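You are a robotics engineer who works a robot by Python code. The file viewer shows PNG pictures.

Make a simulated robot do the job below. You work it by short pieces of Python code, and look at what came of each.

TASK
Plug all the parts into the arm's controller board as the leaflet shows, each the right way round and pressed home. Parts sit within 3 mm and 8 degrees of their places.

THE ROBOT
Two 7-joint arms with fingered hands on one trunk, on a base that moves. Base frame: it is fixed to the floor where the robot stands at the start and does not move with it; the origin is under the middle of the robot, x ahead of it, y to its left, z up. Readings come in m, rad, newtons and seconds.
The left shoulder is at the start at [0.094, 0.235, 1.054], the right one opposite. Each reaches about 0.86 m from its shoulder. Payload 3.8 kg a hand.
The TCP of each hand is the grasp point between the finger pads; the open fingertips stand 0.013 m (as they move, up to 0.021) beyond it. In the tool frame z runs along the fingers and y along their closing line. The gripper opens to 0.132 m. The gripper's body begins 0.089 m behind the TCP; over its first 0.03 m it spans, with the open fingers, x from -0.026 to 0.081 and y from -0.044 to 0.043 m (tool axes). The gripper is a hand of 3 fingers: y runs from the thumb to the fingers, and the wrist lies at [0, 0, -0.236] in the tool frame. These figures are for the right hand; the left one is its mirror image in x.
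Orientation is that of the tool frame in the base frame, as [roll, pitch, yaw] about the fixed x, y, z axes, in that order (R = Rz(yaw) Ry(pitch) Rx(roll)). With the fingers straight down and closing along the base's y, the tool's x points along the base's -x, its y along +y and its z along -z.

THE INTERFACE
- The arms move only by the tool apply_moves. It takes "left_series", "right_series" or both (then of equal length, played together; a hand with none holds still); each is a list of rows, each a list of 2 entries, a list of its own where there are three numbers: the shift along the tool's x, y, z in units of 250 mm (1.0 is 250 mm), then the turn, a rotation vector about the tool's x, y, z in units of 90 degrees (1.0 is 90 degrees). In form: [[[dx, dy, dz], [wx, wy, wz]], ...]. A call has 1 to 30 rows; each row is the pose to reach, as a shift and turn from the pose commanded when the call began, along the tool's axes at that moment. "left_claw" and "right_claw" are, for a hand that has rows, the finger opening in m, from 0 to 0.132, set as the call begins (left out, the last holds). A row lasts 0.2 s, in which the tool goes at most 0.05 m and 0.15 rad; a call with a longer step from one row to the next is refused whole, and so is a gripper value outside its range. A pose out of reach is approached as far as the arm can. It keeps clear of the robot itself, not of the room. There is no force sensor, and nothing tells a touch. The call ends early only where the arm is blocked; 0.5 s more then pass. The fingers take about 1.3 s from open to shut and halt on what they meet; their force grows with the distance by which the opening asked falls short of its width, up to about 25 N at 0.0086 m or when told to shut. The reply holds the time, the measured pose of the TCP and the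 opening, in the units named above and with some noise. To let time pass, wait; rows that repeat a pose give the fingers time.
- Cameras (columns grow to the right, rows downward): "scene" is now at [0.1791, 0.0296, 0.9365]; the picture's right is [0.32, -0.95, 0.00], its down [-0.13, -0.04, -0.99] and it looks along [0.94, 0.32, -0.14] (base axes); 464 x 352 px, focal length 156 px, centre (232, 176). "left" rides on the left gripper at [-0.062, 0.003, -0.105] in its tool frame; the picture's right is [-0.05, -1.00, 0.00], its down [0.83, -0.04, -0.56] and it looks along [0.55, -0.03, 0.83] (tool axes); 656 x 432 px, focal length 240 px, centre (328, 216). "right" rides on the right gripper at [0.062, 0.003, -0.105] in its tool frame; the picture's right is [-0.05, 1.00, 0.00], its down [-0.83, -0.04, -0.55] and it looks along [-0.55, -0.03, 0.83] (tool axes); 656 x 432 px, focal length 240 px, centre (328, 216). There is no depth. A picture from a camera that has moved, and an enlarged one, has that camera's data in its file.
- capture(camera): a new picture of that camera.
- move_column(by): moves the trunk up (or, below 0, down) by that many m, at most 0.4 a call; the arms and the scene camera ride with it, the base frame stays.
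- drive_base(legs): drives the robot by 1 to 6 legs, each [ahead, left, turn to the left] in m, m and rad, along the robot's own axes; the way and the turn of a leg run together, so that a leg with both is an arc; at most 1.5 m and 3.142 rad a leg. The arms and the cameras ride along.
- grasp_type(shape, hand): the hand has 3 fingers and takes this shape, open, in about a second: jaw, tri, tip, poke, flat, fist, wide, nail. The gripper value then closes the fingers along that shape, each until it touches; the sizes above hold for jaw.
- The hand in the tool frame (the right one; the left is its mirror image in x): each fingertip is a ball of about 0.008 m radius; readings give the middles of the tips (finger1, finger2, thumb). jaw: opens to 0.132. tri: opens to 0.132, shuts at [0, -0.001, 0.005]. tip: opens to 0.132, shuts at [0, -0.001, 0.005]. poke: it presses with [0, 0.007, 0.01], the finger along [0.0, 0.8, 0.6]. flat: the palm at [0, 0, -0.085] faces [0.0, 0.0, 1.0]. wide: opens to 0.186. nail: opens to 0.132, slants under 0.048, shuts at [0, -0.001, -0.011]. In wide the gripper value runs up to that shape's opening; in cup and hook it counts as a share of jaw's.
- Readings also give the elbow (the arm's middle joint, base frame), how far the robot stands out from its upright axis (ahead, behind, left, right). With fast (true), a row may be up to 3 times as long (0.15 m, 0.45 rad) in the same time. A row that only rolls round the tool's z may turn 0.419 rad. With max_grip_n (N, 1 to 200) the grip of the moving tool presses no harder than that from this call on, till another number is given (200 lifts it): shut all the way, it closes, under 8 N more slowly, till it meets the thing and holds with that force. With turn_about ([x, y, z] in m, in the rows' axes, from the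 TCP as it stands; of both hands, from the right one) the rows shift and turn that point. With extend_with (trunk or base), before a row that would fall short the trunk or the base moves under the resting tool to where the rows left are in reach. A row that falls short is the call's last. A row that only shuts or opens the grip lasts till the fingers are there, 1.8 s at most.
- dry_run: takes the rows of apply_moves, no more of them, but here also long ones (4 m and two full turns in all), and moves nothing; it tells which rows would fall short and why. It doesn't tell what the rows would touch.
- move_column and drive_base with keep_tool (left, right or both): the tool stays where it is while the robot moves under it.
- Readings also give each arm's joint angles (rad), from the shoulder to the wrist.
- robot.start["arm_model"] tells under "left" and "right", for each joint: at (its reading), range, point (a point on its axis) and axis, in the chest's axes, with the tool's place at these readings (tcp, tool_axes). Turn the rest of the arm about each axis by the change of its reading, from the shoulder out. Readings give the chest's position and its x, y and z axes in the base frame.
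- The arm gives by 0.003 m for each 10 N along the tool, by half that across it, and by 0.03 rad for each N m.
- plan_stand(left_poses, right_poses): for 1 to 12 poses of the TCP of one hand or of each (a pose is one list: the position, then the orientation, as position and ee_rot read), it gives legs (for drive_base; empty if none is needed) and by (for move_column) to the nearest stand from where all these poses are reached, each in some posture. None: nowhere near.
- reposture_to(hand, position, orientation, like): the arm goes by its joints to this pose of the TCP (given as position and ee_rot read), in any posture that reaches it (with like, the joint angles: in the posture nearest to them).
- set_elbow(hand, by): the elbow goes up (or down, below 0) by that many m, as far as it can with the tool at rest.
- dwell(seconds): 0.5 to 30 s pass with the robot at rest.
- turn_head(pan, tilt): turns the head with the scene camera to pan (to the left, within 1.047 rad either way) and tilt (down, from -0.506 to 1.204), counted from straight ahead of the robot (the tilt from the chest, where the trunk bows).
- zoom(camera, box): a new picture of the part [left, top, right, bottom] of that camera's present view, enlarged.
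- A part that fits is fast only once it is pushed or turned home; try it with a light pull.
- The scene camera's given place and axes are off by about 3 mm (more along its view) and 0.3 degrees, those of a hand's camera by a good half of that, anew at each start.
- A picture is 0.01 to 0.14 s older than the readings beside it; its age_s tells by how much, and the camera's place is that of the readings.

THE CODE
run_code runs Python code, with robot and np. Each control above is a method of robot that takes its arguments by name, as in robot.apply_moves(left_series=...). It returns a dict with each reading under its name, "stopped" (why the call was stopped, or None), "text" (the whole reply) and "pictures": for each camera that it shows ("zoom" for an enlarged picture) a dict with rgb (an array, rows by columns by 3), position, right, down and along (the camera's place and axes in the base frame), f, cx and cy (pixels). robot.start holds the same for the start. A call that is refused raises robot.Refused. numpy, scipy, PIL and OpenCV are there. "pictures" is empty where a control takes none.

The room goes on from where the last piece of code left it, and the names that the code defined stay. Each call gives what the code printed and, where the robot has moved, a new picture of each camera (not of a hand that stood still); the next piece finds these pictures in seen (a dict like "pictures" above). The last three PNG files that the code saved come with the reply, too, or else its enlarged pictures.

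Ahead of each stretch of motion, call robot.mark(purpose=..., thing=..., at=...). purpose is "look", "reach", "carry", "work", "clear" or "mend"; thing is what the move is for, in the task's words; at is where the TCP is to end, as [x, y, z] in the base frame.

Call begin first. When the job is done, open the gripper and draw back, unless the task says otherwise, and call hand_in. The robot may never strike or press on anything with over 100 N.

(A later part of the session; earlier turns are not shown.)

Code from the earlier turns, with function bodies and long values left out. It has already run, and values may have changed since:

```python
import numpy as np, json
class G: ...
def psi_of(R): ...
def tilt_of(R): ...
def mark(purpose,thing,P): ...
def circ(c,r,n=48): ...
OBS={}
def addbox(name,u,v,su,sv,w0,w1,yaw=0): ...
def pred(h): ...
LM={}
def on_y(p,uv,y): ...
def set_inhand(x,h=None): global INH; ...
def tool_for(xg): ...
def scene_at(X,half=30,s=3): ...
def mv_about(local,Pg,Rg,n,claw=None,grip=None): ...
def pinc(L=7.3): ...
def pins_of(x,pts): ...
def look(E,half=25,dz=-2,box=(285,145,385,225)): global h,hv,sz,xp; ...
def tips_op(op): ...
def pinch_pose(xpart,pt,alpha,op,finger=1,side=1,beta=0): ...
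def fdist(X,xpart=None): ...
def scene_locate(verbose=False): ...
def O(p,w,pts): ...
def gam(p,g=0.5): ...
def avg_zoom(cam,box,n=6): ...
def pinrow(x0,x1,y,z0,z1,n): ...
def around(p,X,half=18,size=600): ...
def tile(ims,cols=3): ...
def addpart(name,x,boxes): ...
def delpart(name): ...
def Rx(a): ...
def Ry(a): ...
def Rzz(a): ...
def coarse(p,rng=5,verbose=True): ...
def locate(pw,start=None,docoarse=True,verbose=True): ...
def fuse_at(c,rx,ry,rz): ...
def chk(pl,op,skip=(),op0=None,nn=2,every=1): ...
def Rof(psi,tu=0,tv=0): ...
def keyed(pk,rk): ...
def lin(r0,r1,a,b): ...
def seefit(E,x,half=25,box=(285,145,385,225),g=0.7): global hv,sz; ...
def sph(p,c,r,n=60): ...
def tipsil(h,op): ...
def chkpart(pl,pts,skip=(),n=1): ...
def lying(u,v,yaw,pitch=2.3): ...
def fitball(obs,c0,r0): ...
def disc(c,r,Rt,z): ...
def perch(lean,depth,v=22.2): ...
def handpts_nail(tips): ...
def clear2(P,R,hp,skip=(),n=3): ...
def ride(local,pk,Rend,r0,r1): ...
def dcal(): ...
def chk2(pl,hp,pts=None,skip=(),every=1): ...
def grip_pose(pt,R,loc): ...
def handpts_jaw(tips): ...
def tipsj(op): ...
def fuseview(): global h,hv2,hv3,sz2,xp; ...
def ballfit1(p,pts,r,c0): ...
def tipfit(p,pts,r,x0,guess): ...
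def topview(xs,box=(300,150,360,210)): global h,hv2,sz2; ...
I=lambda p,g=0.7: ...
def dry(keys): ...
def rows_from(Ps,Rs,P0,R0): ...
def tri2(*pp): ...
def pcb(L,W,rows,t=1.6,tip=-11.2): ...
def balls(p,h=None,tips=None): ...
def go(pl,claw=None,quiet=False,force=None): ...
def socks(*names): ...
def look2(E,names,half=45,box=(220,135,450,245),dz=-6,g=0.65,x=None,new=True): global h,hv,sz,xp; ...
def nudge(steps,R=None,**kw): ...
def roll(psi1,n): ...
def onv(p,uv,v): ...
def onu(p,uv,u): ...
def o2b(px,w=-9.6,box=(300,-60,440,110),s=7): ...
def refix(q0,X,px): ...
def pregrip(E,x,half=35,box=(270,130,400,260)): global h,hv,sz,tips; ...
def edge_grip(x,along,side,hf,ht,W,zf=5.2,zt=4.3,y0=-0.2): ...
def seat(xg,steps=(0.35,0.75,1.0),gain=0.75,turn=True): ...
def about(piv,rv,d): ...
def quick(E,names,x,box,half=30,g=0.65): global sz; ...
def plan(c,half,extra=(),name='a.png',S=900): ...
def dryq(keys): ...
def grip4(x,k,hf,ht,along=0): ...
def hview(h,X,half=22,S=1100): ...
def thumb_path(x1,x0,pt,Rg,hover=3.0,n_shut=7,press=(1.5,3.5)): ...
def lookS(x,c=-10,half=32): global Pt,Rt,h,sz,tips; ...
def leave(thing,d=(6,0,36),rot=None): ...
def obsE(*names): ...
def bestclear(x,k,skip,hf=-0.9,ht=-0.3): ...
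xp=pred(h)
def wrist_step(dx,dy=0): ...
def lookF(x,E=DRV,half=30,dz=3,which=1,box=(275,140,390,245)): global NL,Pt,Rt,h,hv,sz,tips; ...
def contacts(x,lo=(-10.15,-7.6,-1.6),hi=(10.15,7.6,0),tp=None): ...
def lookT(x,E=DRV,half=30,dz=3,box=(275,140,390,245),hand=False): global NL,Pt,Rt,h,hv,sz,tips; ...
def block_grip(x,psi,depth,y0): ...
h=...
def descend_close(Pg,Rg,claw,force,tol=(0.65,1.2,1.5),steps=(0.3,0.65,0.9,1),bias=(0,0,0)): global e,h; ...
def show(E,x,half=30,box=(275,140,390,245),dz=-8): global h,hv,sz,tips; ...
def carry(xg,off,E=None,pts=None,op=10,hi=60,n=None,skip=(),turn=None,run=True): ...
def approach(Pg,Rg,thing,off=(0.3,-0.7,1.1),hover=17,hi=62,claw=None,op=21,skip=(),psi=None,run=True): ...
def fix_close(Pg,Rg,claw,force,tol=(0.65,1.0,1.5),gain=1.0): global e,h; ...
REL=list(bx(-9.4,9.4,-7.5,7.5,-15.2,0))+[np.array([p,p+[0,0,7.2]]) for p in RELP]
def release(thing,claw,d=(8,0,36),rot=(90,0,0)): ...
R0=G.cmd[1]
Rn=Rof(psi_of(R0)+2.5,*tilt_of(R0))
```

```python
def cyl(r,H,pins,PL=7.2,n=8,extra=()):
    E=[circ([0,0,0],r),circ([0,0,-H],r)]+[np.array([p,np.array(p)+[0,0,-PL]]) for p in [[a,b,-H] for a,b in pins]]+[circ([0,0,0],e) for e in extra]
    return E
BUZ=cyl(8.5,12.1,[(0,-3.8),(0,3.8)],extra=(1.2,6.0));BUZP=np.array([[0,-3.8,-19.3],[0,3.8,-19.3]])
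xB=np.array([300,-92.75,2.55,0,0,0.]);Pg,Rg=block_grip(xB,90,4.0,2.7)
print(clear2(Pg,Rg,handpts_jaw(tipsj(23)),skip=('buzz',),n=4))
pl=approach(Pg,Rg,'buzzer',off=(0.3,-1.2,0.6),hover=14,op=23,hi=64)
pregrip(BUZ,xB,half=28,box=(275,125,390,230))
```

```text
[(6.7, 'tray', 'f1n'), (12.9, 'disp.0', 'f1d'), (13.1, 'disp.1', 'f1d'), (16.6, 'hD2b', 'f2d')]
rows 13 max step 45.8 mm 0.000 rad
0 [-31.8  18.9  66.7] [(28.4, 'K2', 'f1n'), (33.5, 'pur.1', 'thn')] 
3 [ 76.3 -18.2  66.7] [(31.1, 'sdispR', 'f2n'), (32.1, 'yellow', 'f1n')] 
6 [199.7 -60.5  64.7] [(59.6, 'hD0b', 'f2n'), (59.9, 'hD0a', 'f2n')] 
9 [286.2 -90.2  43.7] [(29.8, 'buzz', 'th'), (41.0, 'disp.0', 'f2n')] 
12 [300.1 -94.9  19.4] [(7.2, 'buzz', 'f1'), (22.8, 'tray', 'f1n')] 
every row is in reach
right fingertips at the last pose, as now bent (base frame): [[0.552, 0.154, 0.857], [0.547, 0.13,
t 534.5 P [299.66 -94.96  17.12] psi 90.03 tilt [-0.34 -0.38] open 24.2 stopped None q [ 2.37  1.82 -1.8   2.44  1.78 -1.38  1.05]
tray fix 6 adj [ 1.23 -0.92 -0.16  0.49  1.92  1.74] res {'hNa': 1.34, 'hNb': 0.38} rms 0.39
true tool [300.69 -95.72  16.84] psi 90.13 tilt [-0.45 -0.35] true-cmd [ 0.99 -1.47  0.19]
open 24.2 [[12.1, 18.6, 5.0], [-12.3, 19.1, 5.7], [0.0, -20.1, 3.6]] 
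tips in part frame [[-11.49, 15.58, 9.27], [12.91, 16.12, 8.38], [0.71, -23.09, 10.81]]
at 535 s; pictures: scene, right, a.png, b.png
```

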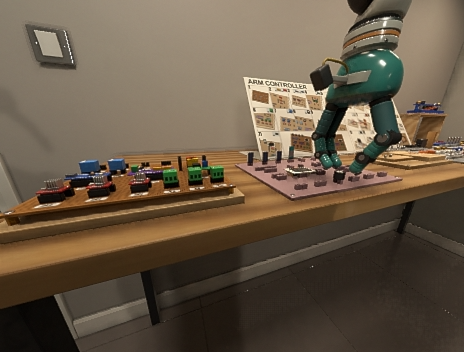

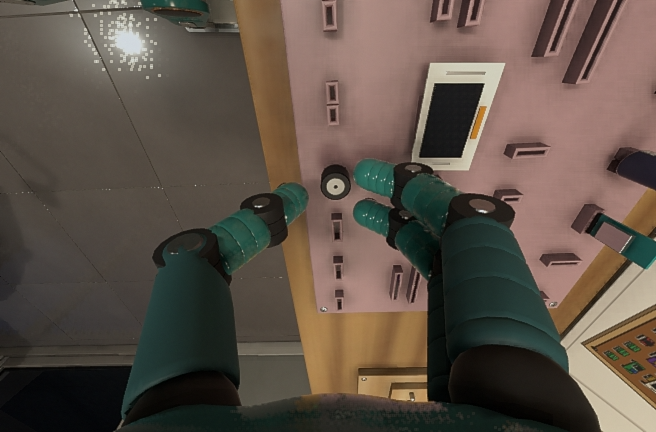

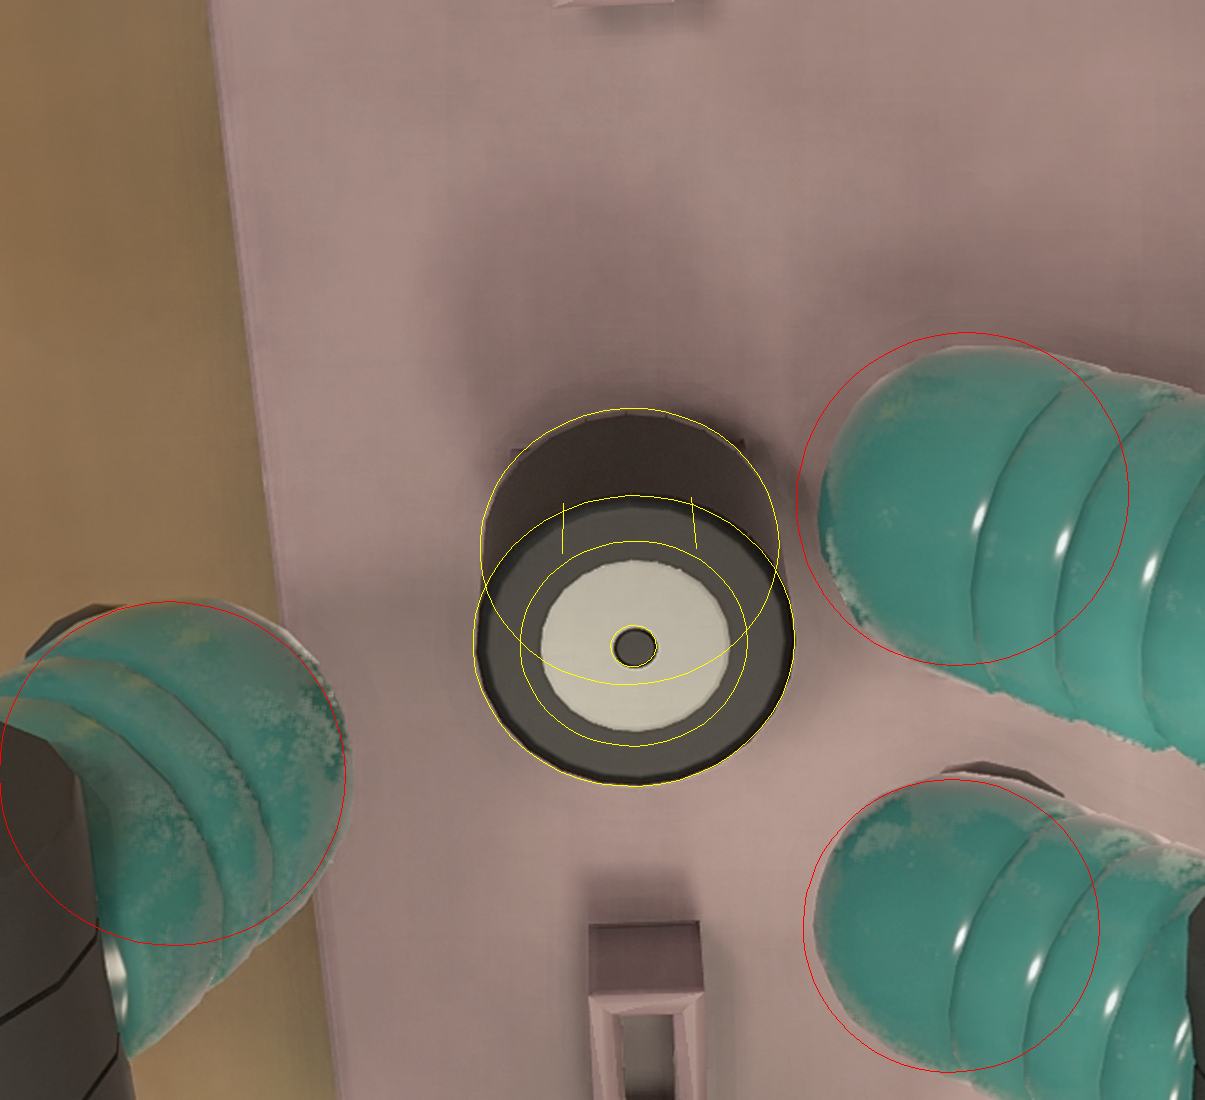

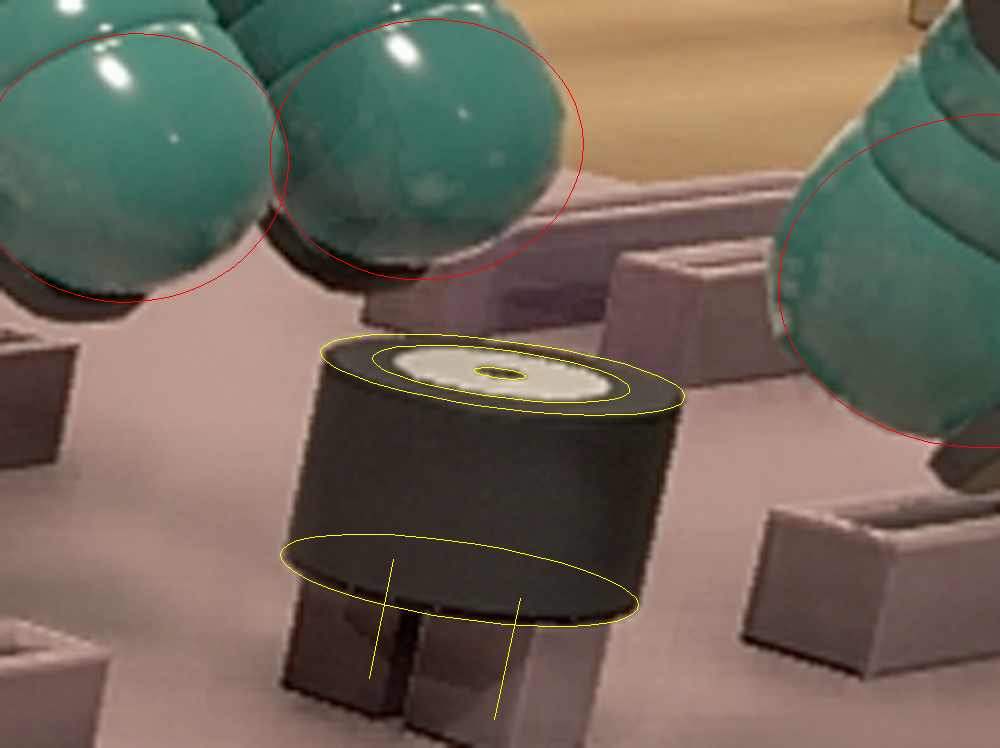

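```python
BUZ=cyl(8.5,11.9,[(0,-3.8),(0,3.8)],extra=(1.2,5.0));BUZP=np.array([[0,-3.8,-19.1],[0,3.8,-19.1]])
OBS.pop('buzz',None);LM.pop('hNa',None)
ok=descend_close(Pg,Rg,0.5,7,tol=(0.6,0.9,1.3),bias=(0.4,0,-0.3));print(ok)
if ok: LM.pop('buzz',None)
pregrip(BUZ,xB,half=28,box=(275,140,390,245))
```

```text
move [ -0.29   0.27 -13.89]
t 535.5 P [300.5  -92.78   3.22] psi 89.91 tilt [-0.11  0.03] open 24.2 stopped None q [ 2.34  1.81 -1.82  2.45  1.73 -1.34  1.07]
tray fix 5 adj [-0.29 -2.04  0.65  0.88  1.99  3.74] res {'hNb': 0.27} rms 0.13
true tool [300.01 -94.51   3.74] psi 90.12 tilt [-0.23  0.08] true-cmd [ 0.6  -0.52  0.98]
err in tool axes [-0.01  0.94 -0.49]
False
tray fix 5 adj [-0.22 -2.07  0.62  1.1   2.18  3.87] res {'hNb': 0.28} rms 0.12
true tool [300.06 -94.5    3.71] psi 90.13 tilt [-0.24  0.1 ] true-cmd [ 0.65 -0.52  0.95]
open 24.2 [[12.1, 18.6, 5.0], [-12.3, 19.1, 5.7], [0.0, -20.1, 3.6]] 
tips in part frame [[-12.11, 16.83, -3.76], [12.29, 17.39, -4.56], [0.09, -21.84, -2.48]]
at 536 s; pictures: scene, right, a.png, b.png
```

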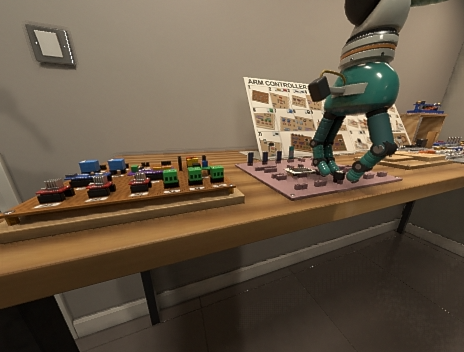

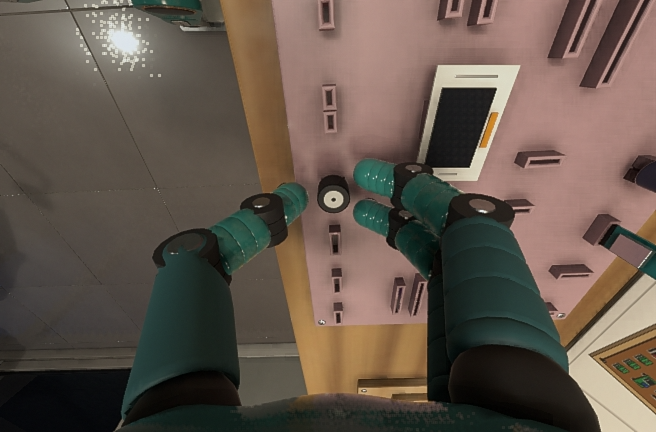

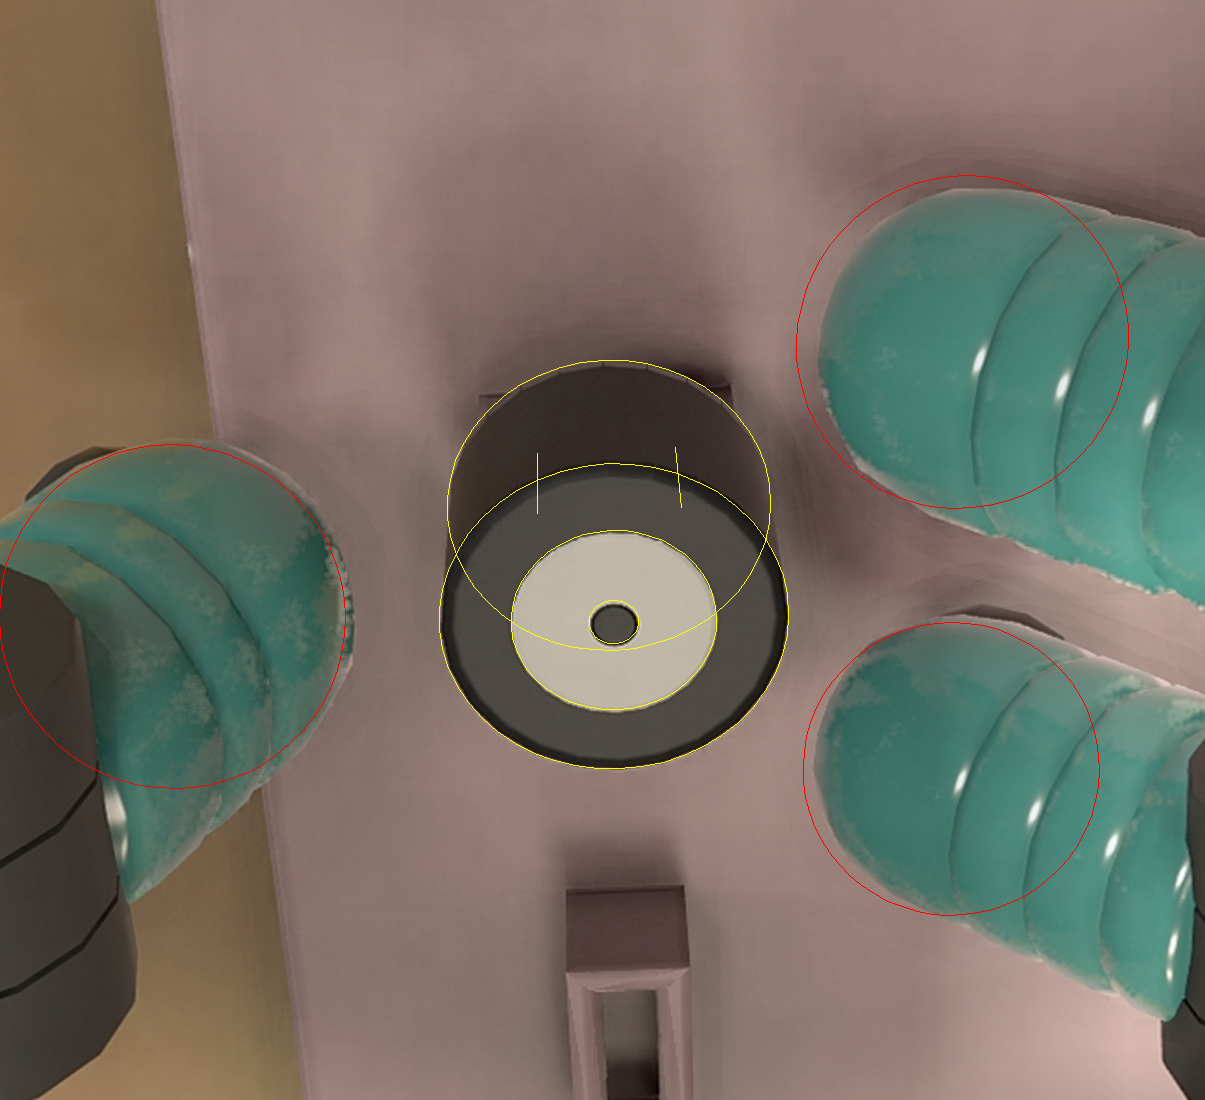

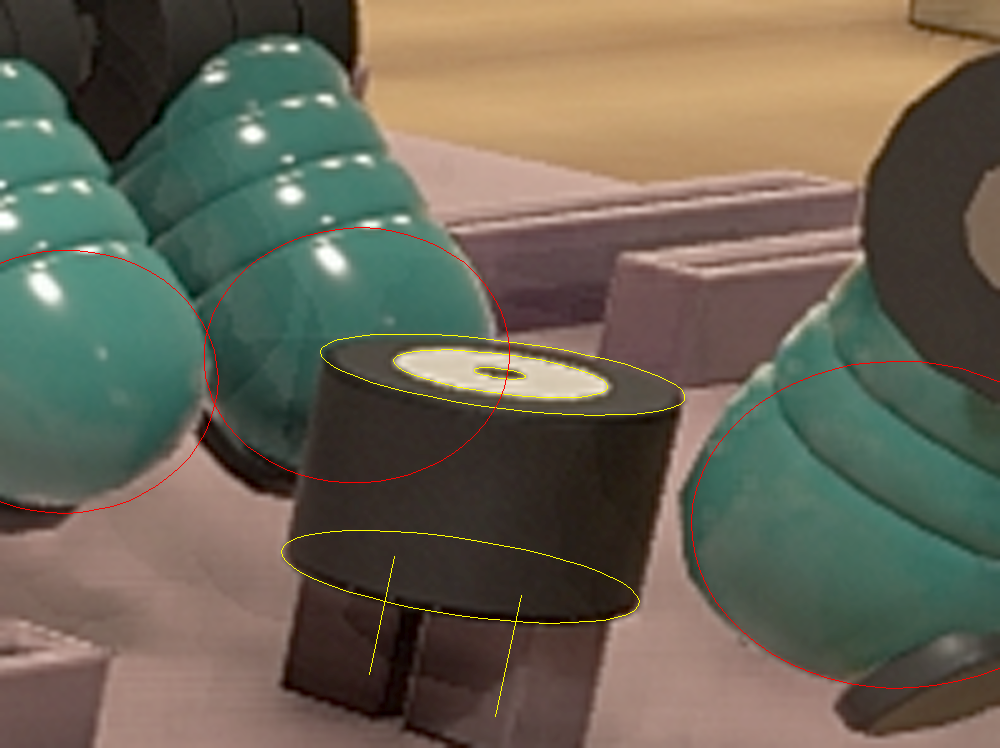

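```python
LM.pop('buzz',None)
nudge([(0,-0.6,-0.5)]*4,claw=0.5,force=7)
pregrip(BUZ,xB,half=28,box=(275,140,390,245))
```

```text
t 537.3 P [298.93 -94.27   2.72] psi 89.91 tilt [-0.11  0.03] open 7.1 stopped None q [ 2.34  1.81 -1.81  2.45  1.73 -1.34  1.07]
tray fix 4 adj [ 0.92 -1.15  0.53  0.74  0.87  3.38] res {'hNb': 0.43} rms 0.17
true tool [299.76 -95.14   3.19] psi 90.10 tilt [-0.16  0.08] true-cmd [ 0.36 -0.55  0.93]
open 7.1 [[12.3, 10.8, 5.2], [-12.5, 10.9, 6.1], [0.2, -13.2, 3.8]] 
tips in part frame [[-12.57, 8.4, -4.51], [12.23, 8.54, -5.48], [-0.42, -15.58, -3.17]]
at 537 s; pictures: scene, right, a.png, b.png
```

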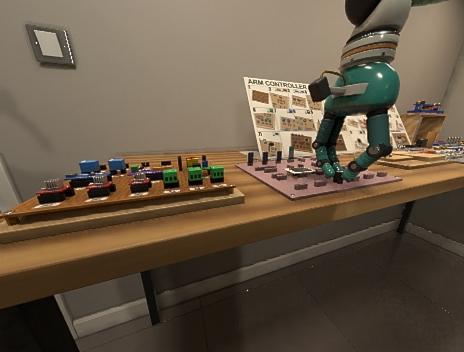

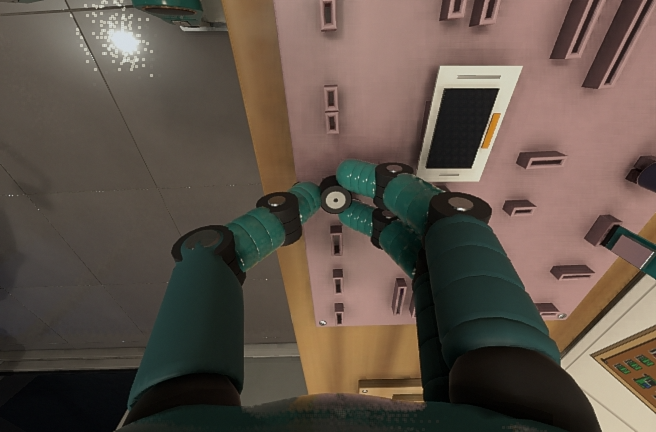

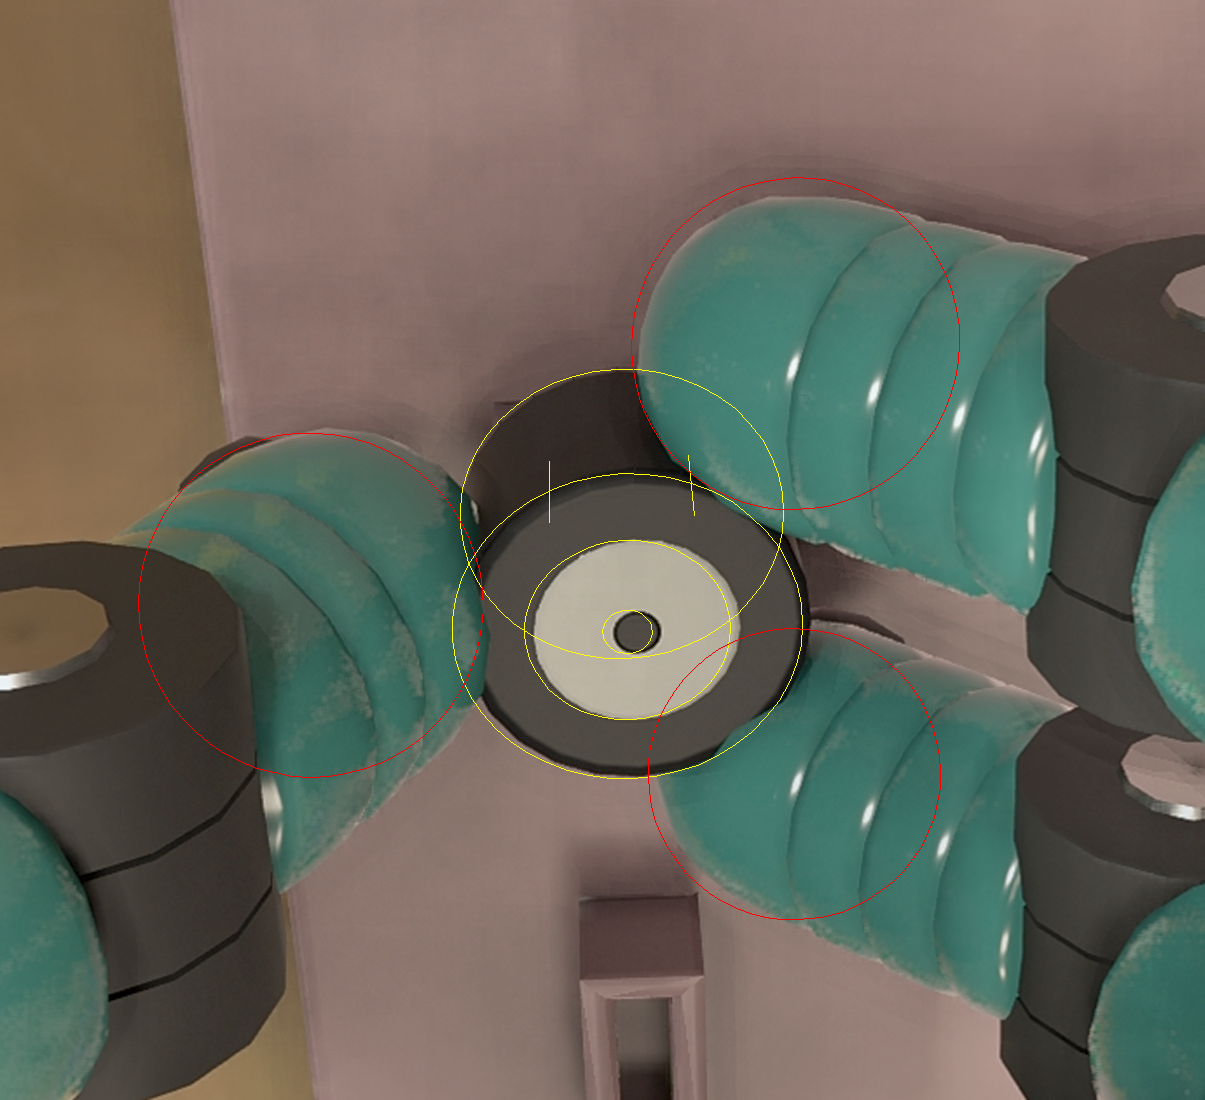

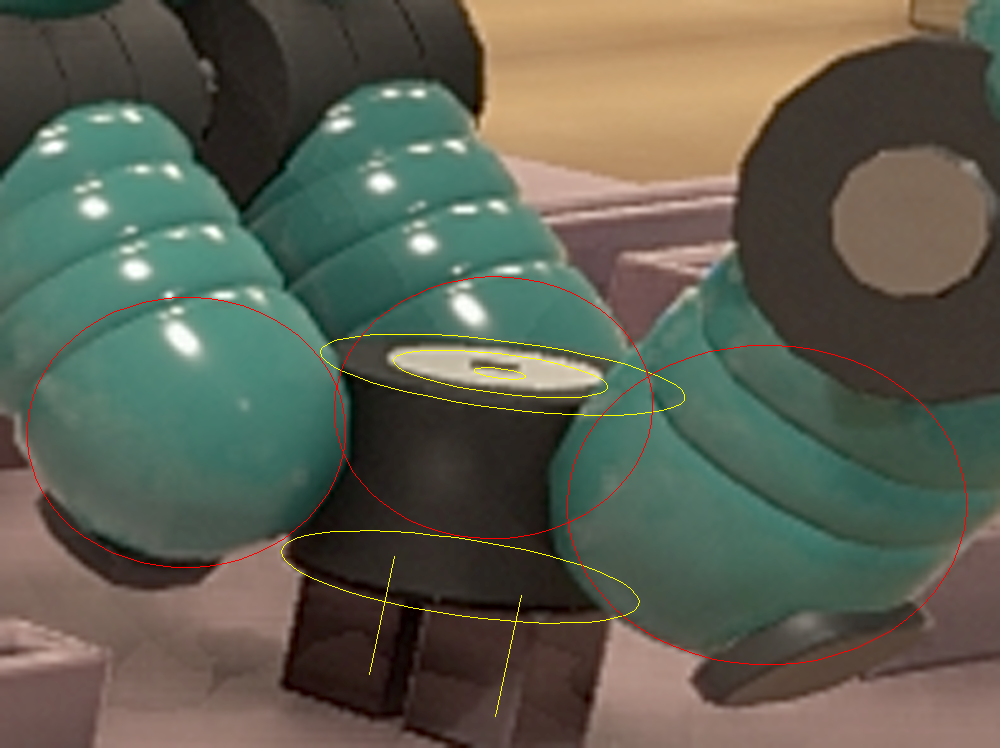

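```python
set_inhand([299.9,-92.35,2.85,-1.0,0,0],h)
mark('carry','buzzer',[-18,25.3,28])
nudge([(0,0,2),(0,0,6),(0,0,11),(0,0,15)])
x=show(BUZ,None,half=24)
```

```text
in hand [-0.14  2.79  0.35]
t 538.4 P [298.88 -93.98  16.62] psi 89.91 tilt [-0.11  0.03] open 7.1 stopped None q [ 2.36  1.82 -1.78  2.44  1.77 -1.38  1.06]
tray fix 4 adj [ 0.97 -1.84  0.47  0.67  0.9   3.6 ] res {'hNb': 0.44} rms 0.17
true tool [299.76 -95.53  17.03] psi 90.12 tilt [-0.17  0.07] true-cmd [ 0.36 -0.94 -0.23]
open 7.1 [[12.3, 10.8, 5.2], [-12.5, 10.9, 6.1], [0.2, -13.2, 3.8]]
drawn at [299.9  -92.74  16.68  -1.     0.     0.01]
at 538 s; pictures: scene, right, a.png, b.png
```

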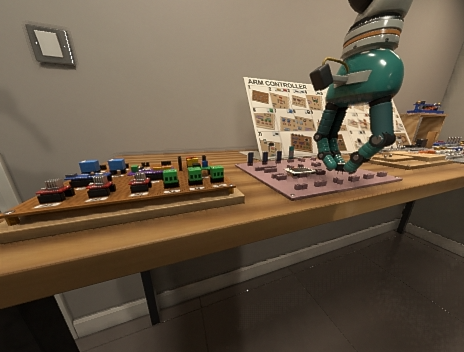

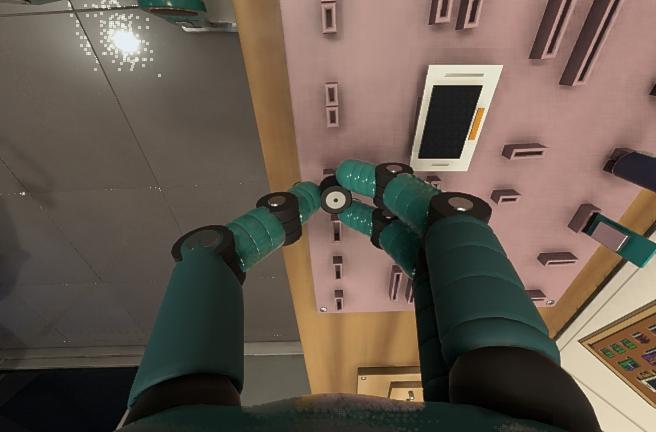

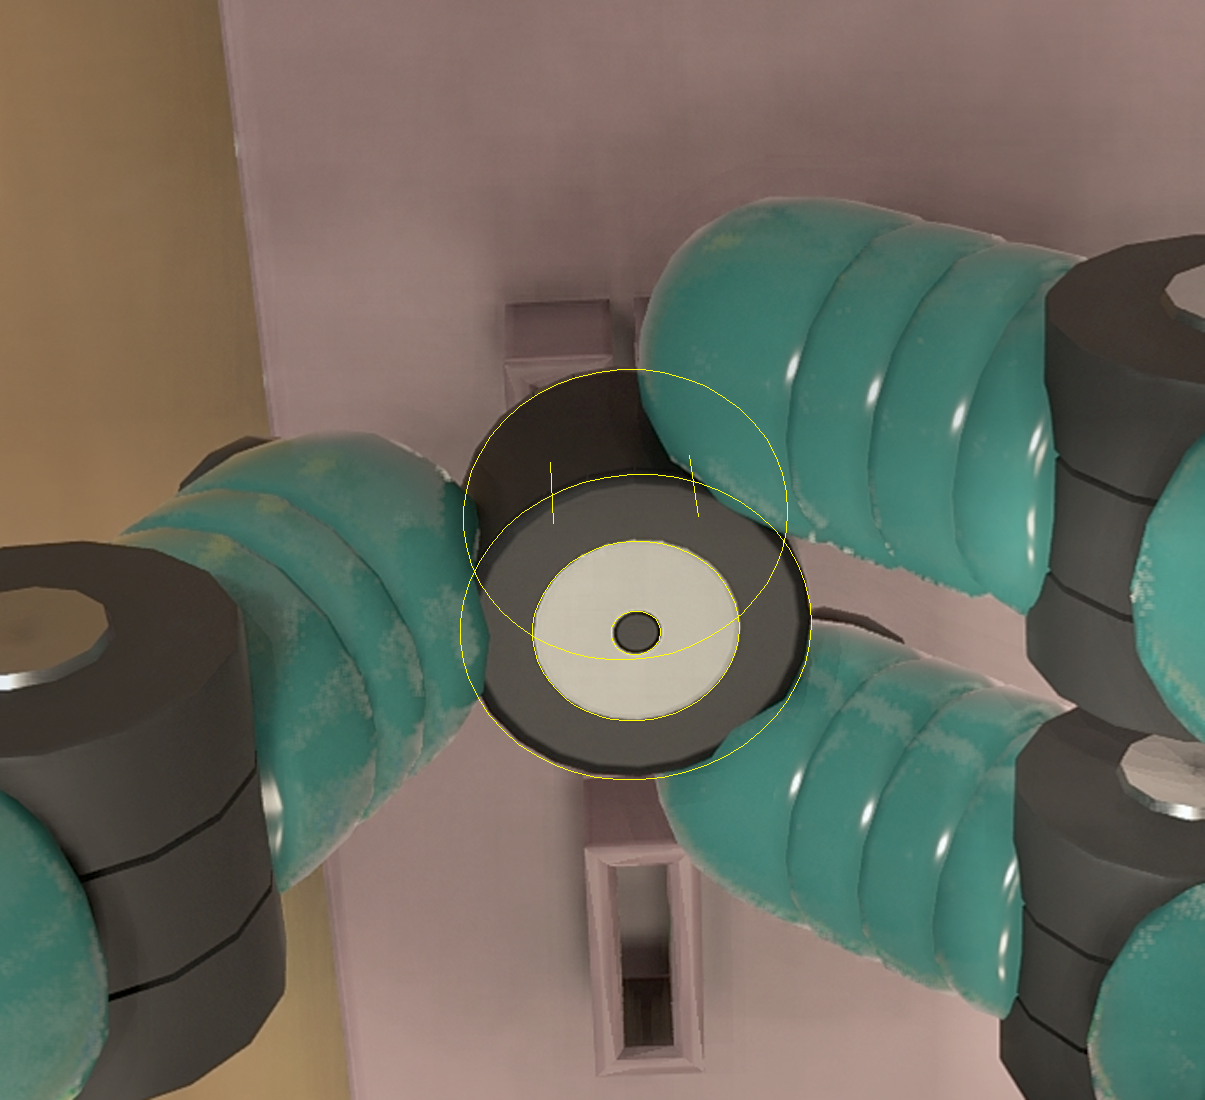

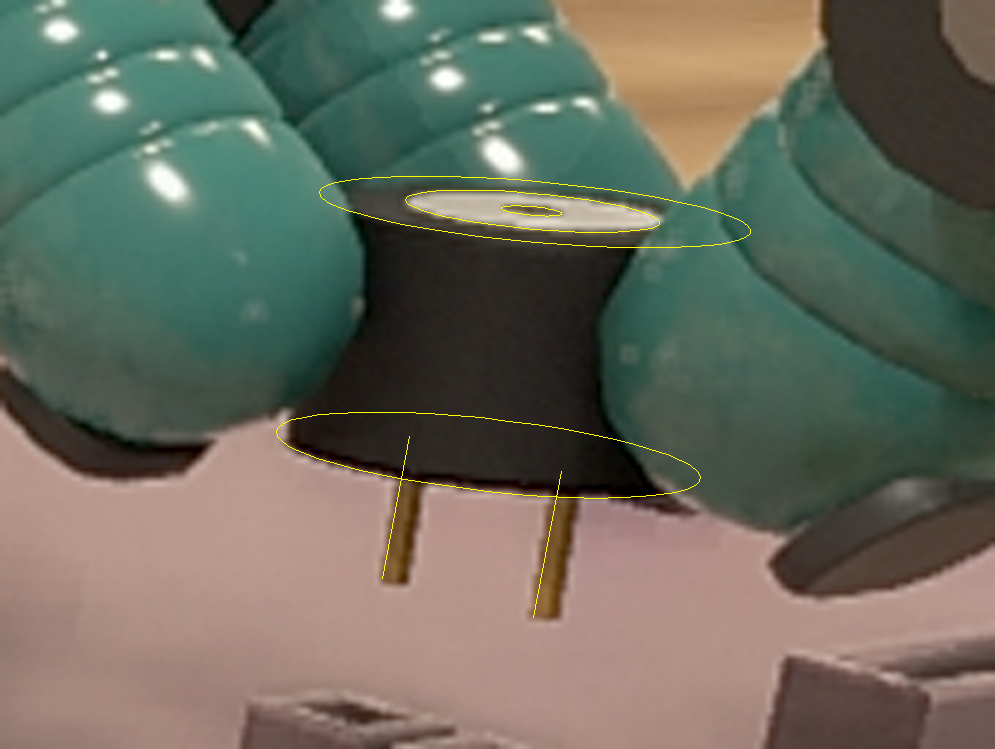

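```python
set_inhand(x+[0,0,0,-1.1,-0.5,0],h)
addbox('hBZ',300,-92.75,6,13.5,-18.2,-9.6)
xg=np.array([-17.97,28.05,32.1,0,0,0.]);Pg,Rg=tool_for(xg)
for dz in (12,15): print(clear2(Pg-[0,1,dz],Rg,handpts_jaw(tipsj(7)),n=4))
pl=carry(xg,[0.5,-0.7,2.5],pts=list(BUZP),op=7,hi=62)
look2(BUZ,('sBZ',),22,(275,140,390,245),dz=-14)
```

```text
in hand [-0.14  2.79  0.35]
[(3.0, 'sBZ', 'th'), (4.9, 'K2', 'f1'), (5.0, 'board', 'thn'), (5.4, 'pur.1', 'thd')]
[(1.3, 'sBZ', 'th'), (2.0, 'board', 'thn'), (3.7, 'pur.1', 'thd'), (4.9, 'K2', 'f1')]
rows 20 max step 35.6 mm 0.002 rad
0 [298.7 -95.1  22.6] [(18.9, 'hBZ', 'f2n'), (23.8, 'yelholder', 'f1n')] (12.7, 'hBZ')
3 [274.5 -86.   50.3] [(45.5, 'yelholder', 'thn'), (48.0, 'hBZ', 'f2n')] (41.0, 'yelholder')
6 [209.5 -61.3  59.5] [(54.6, 'hD0b', 'f2n'), (55.8, 'redholder', 'thn')] (50.4, 'hD0b')
9 [117.4 -26.4  61.8] [(29.5, 'buck.2', 'f1n'), (34.2, 'X3', 'thn')] (35.5, 'buck.2')
12 [23.9  9.  59.4] [(22.3, 'sdispL', 'f2n'), (28.1, 'pur.2', 'thn')] (25.1, 'sdispL')
15 [-13.8  23.3  46.7] [(16.1, 'K2', 'f1n'), (22.0, 'pur.1', 'thn')] (18.9, 'sBZ')
18 [-18.1  25.   31.5] [(5.3, 'K2', 'f1'), (10.9, 'sBZ', 'f2n')] (3.6, 'sBZ')
19 [-18.2  25.   29.6] [(4.9, 'K2', 'f1'), (9.3, 'sBZ', 'f2n')] (1.8, 'sBZ')
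every row is in reach
right fingertips at the last pose, as now bent (base frame): [[0.717, 0.448, 0.872], [0.713, 0.424
t 542.7 P [-17.88  27.23  32.32] psi 89.87 tilt [-0.97  2.21] open 6.8 stopped None q [ 2.41  0.7  -1.66  1.69  1.9  -1.3   1.43]
board fix nh 2356 dpos [ 0.51 -1.42  0.33] drot [-1.8  1.   1.3]
true tool [-17.48  25.69  32.58] psi 89.95 tilt [-1.03  2.11] true-cmd [ 1.13 -0.26  2.74]
tips [[11.6, 9.6, 4.8], [-11.9, 10.5, 5.5], [0.2, -13.2, 3.8]] open 6.8
pred [-17.34  28.49  32.33  -0.07   0.37  -0.14]
at 543 s; pictures: scene, right, a.png, b.png
```

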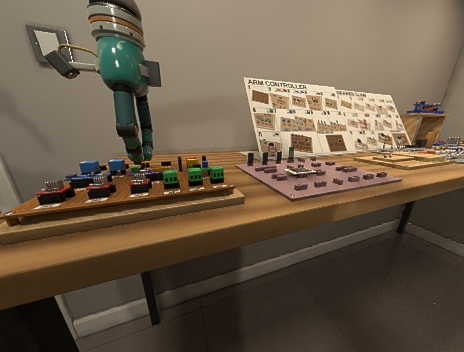

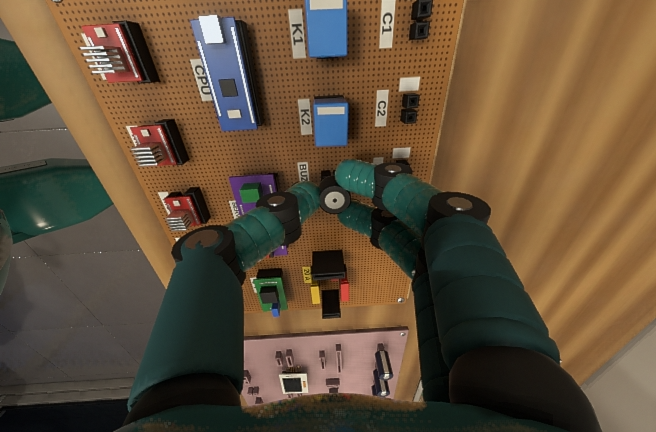

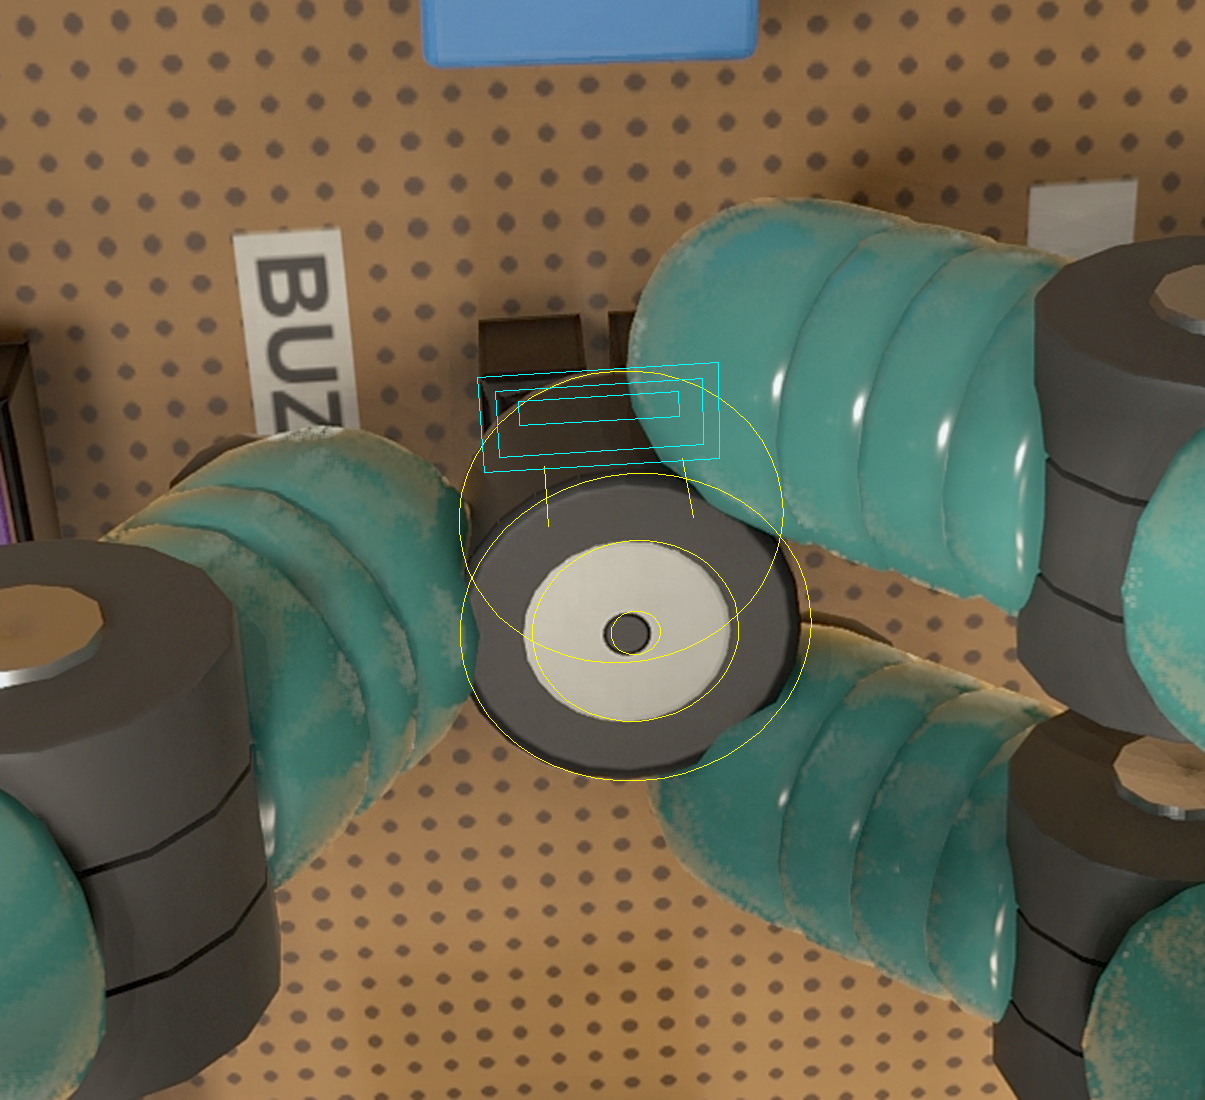

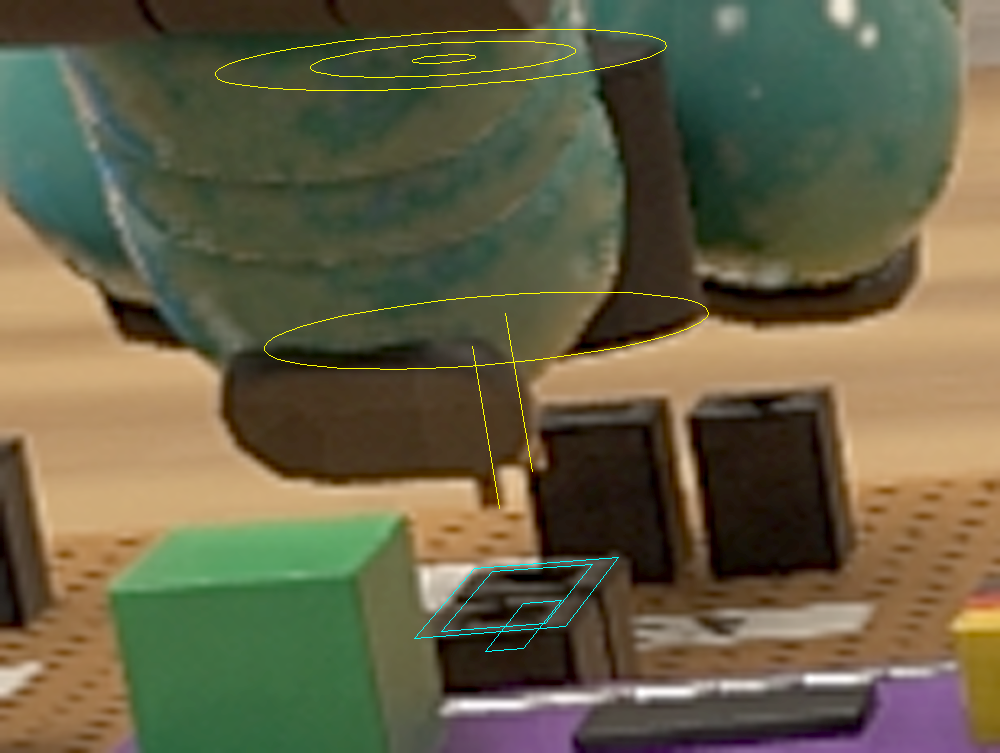

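```python
set_inhand(xp+[0,-0.45,0.05,1.6,0,-3],h)
print(pred(h).round(2))
seat([-17.97,28.05,27.1,0,0,0],gain=0.8)
look2(BUZ,('sBZ',),22,(275,140,390,245),dz=-12)
```

```text
in hand [-0.14  2.34  0.28]
[-17.34  28.04  32.38   1.53   0.37  -3.14]
move [-0.5   0.01 -5.22] turn 3.52
t 543.5 P [-18.25  27.06  26.22] psi 93.34 tilt [-0.66  0.57] open 6.8 stopped None q [ 2.39  0.69 -1.65  1.66  1.91 -1.32  1.35]
board fix nh 2293 dpos [-0.07 -0.88  0.77] drot [-1.4 -1.  -1. ]
true tool [-18.22  25.98  27.04] psi 93.29 tilt [-0.6   0.49] true-cmd [0.79 0.01 2.42]
tips [[11.6, 9.6, 4.8], [-11.7, 10.3, 5.5], [0.2, -13.2, 3.8]] open 6.8
pred [-18.21  28.32  26.78  -0.03  -0.17   0.18]
at 544 s; pictures: scene, right, a.png, b.png
```

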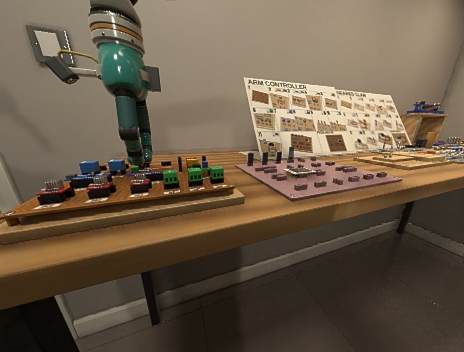

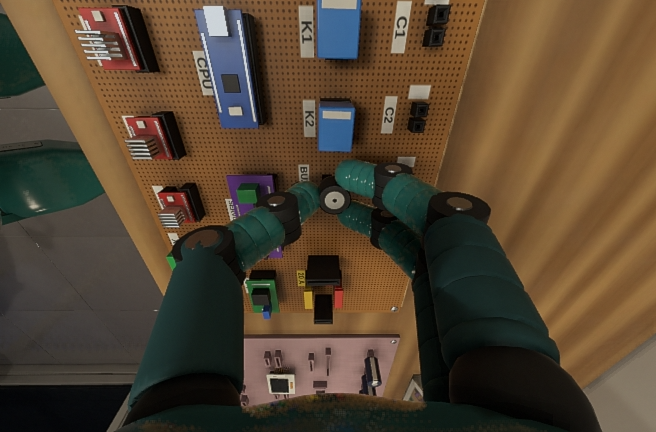

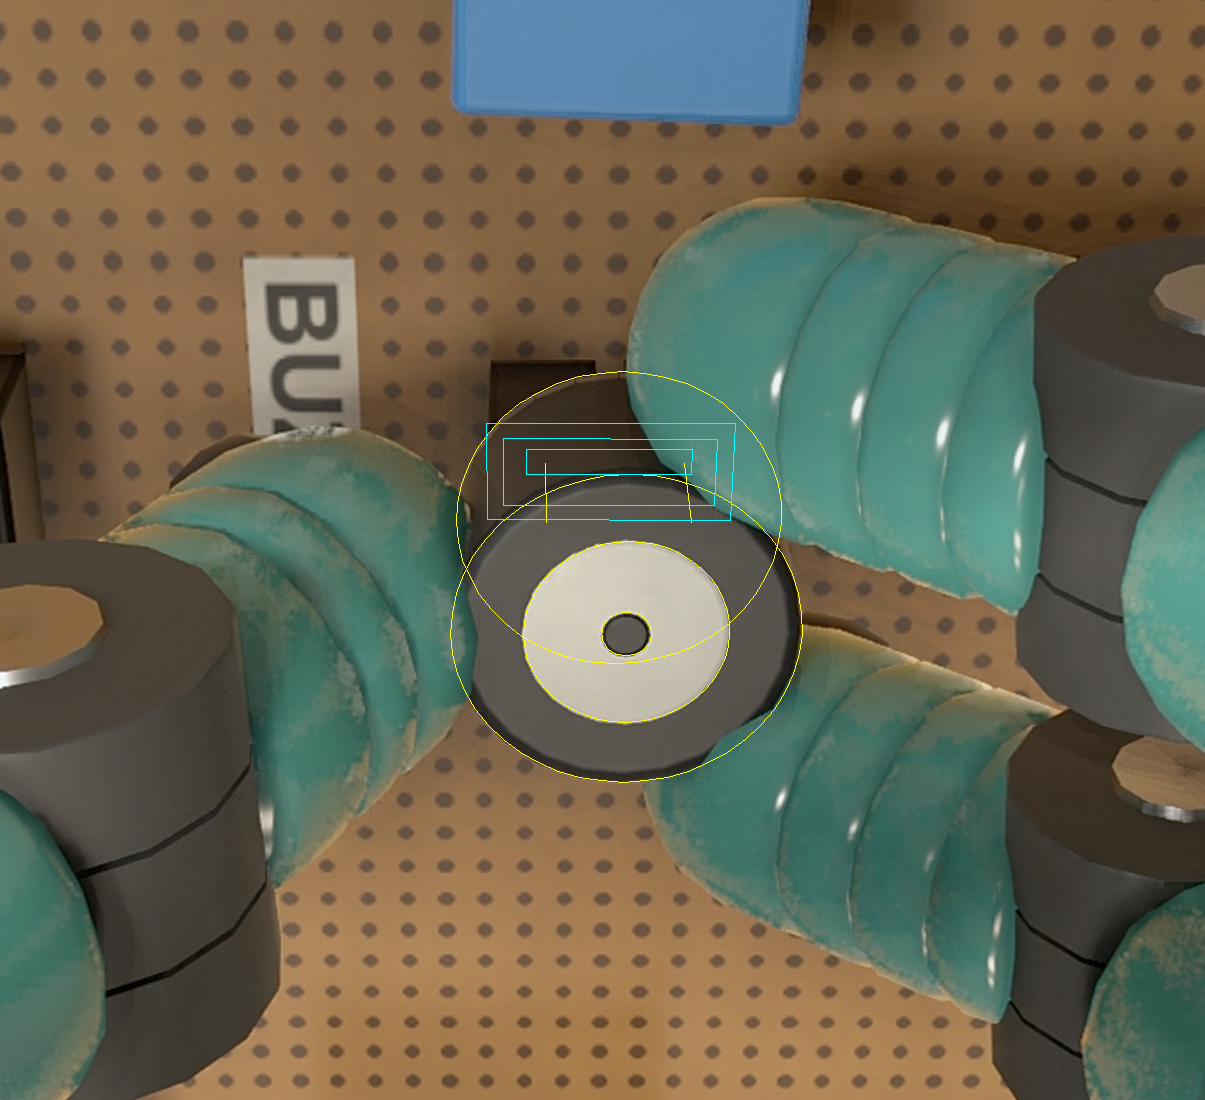

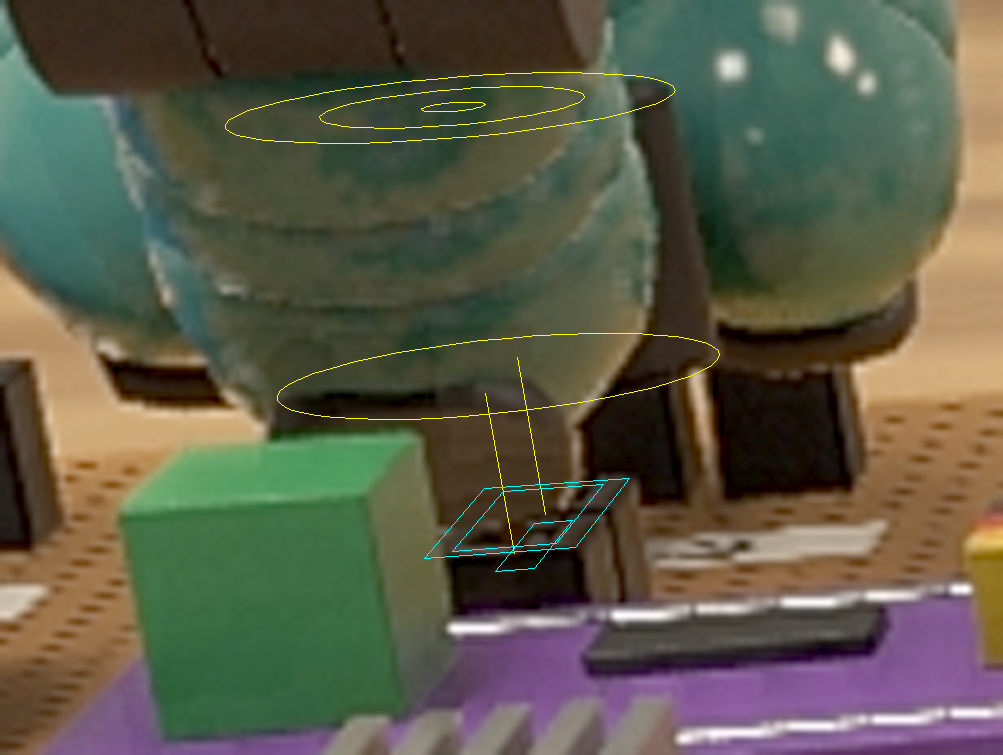

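```python
mark('work','buzzer',G.cmd[0]+[0,0,-6])
nudge([(0.1,-0.3,-0.2),(0.2,-0.6,-0.7),(0.3,-0.9,-1.5),(0.4,-1.2,-3),(0.5,-1.5,-4.7),(0.7,-1.8,-6.5)],claw=0,force=17)
look2(BUZ,('sBZ',),22,(275,140,390,245),dz=-9,x=[-17.97,28.05,24.5,0,0,0])
```

```text
t 545.1 P [-18.64  25.78  23.62] psi 93.11 tilt [-0.85  0.85] open 6.1 stopped None q [ 2.38  0.69 -1.65  1.67  1.9  -1.31  1.36]
board fix nh 2281 dpos [ 0.57 -1.14 -0.14] drot [-1.8 -0.9  2.3]
true tool [-17.97  24.59  23.53] psi 93.24 tilt [-0.8   0.75] true-cmd [0.33 0.43 5.41]
tips [[11.6, 9.6, 4.8], [-11.7, 10.3, 5.5], [0.2, -11.6, 4.1]] open 6.1
pred [-17.97  28.05  24.5    0.     0.     0.  ]
at 545 s; pictures: scene, right, a.png, b.png
```

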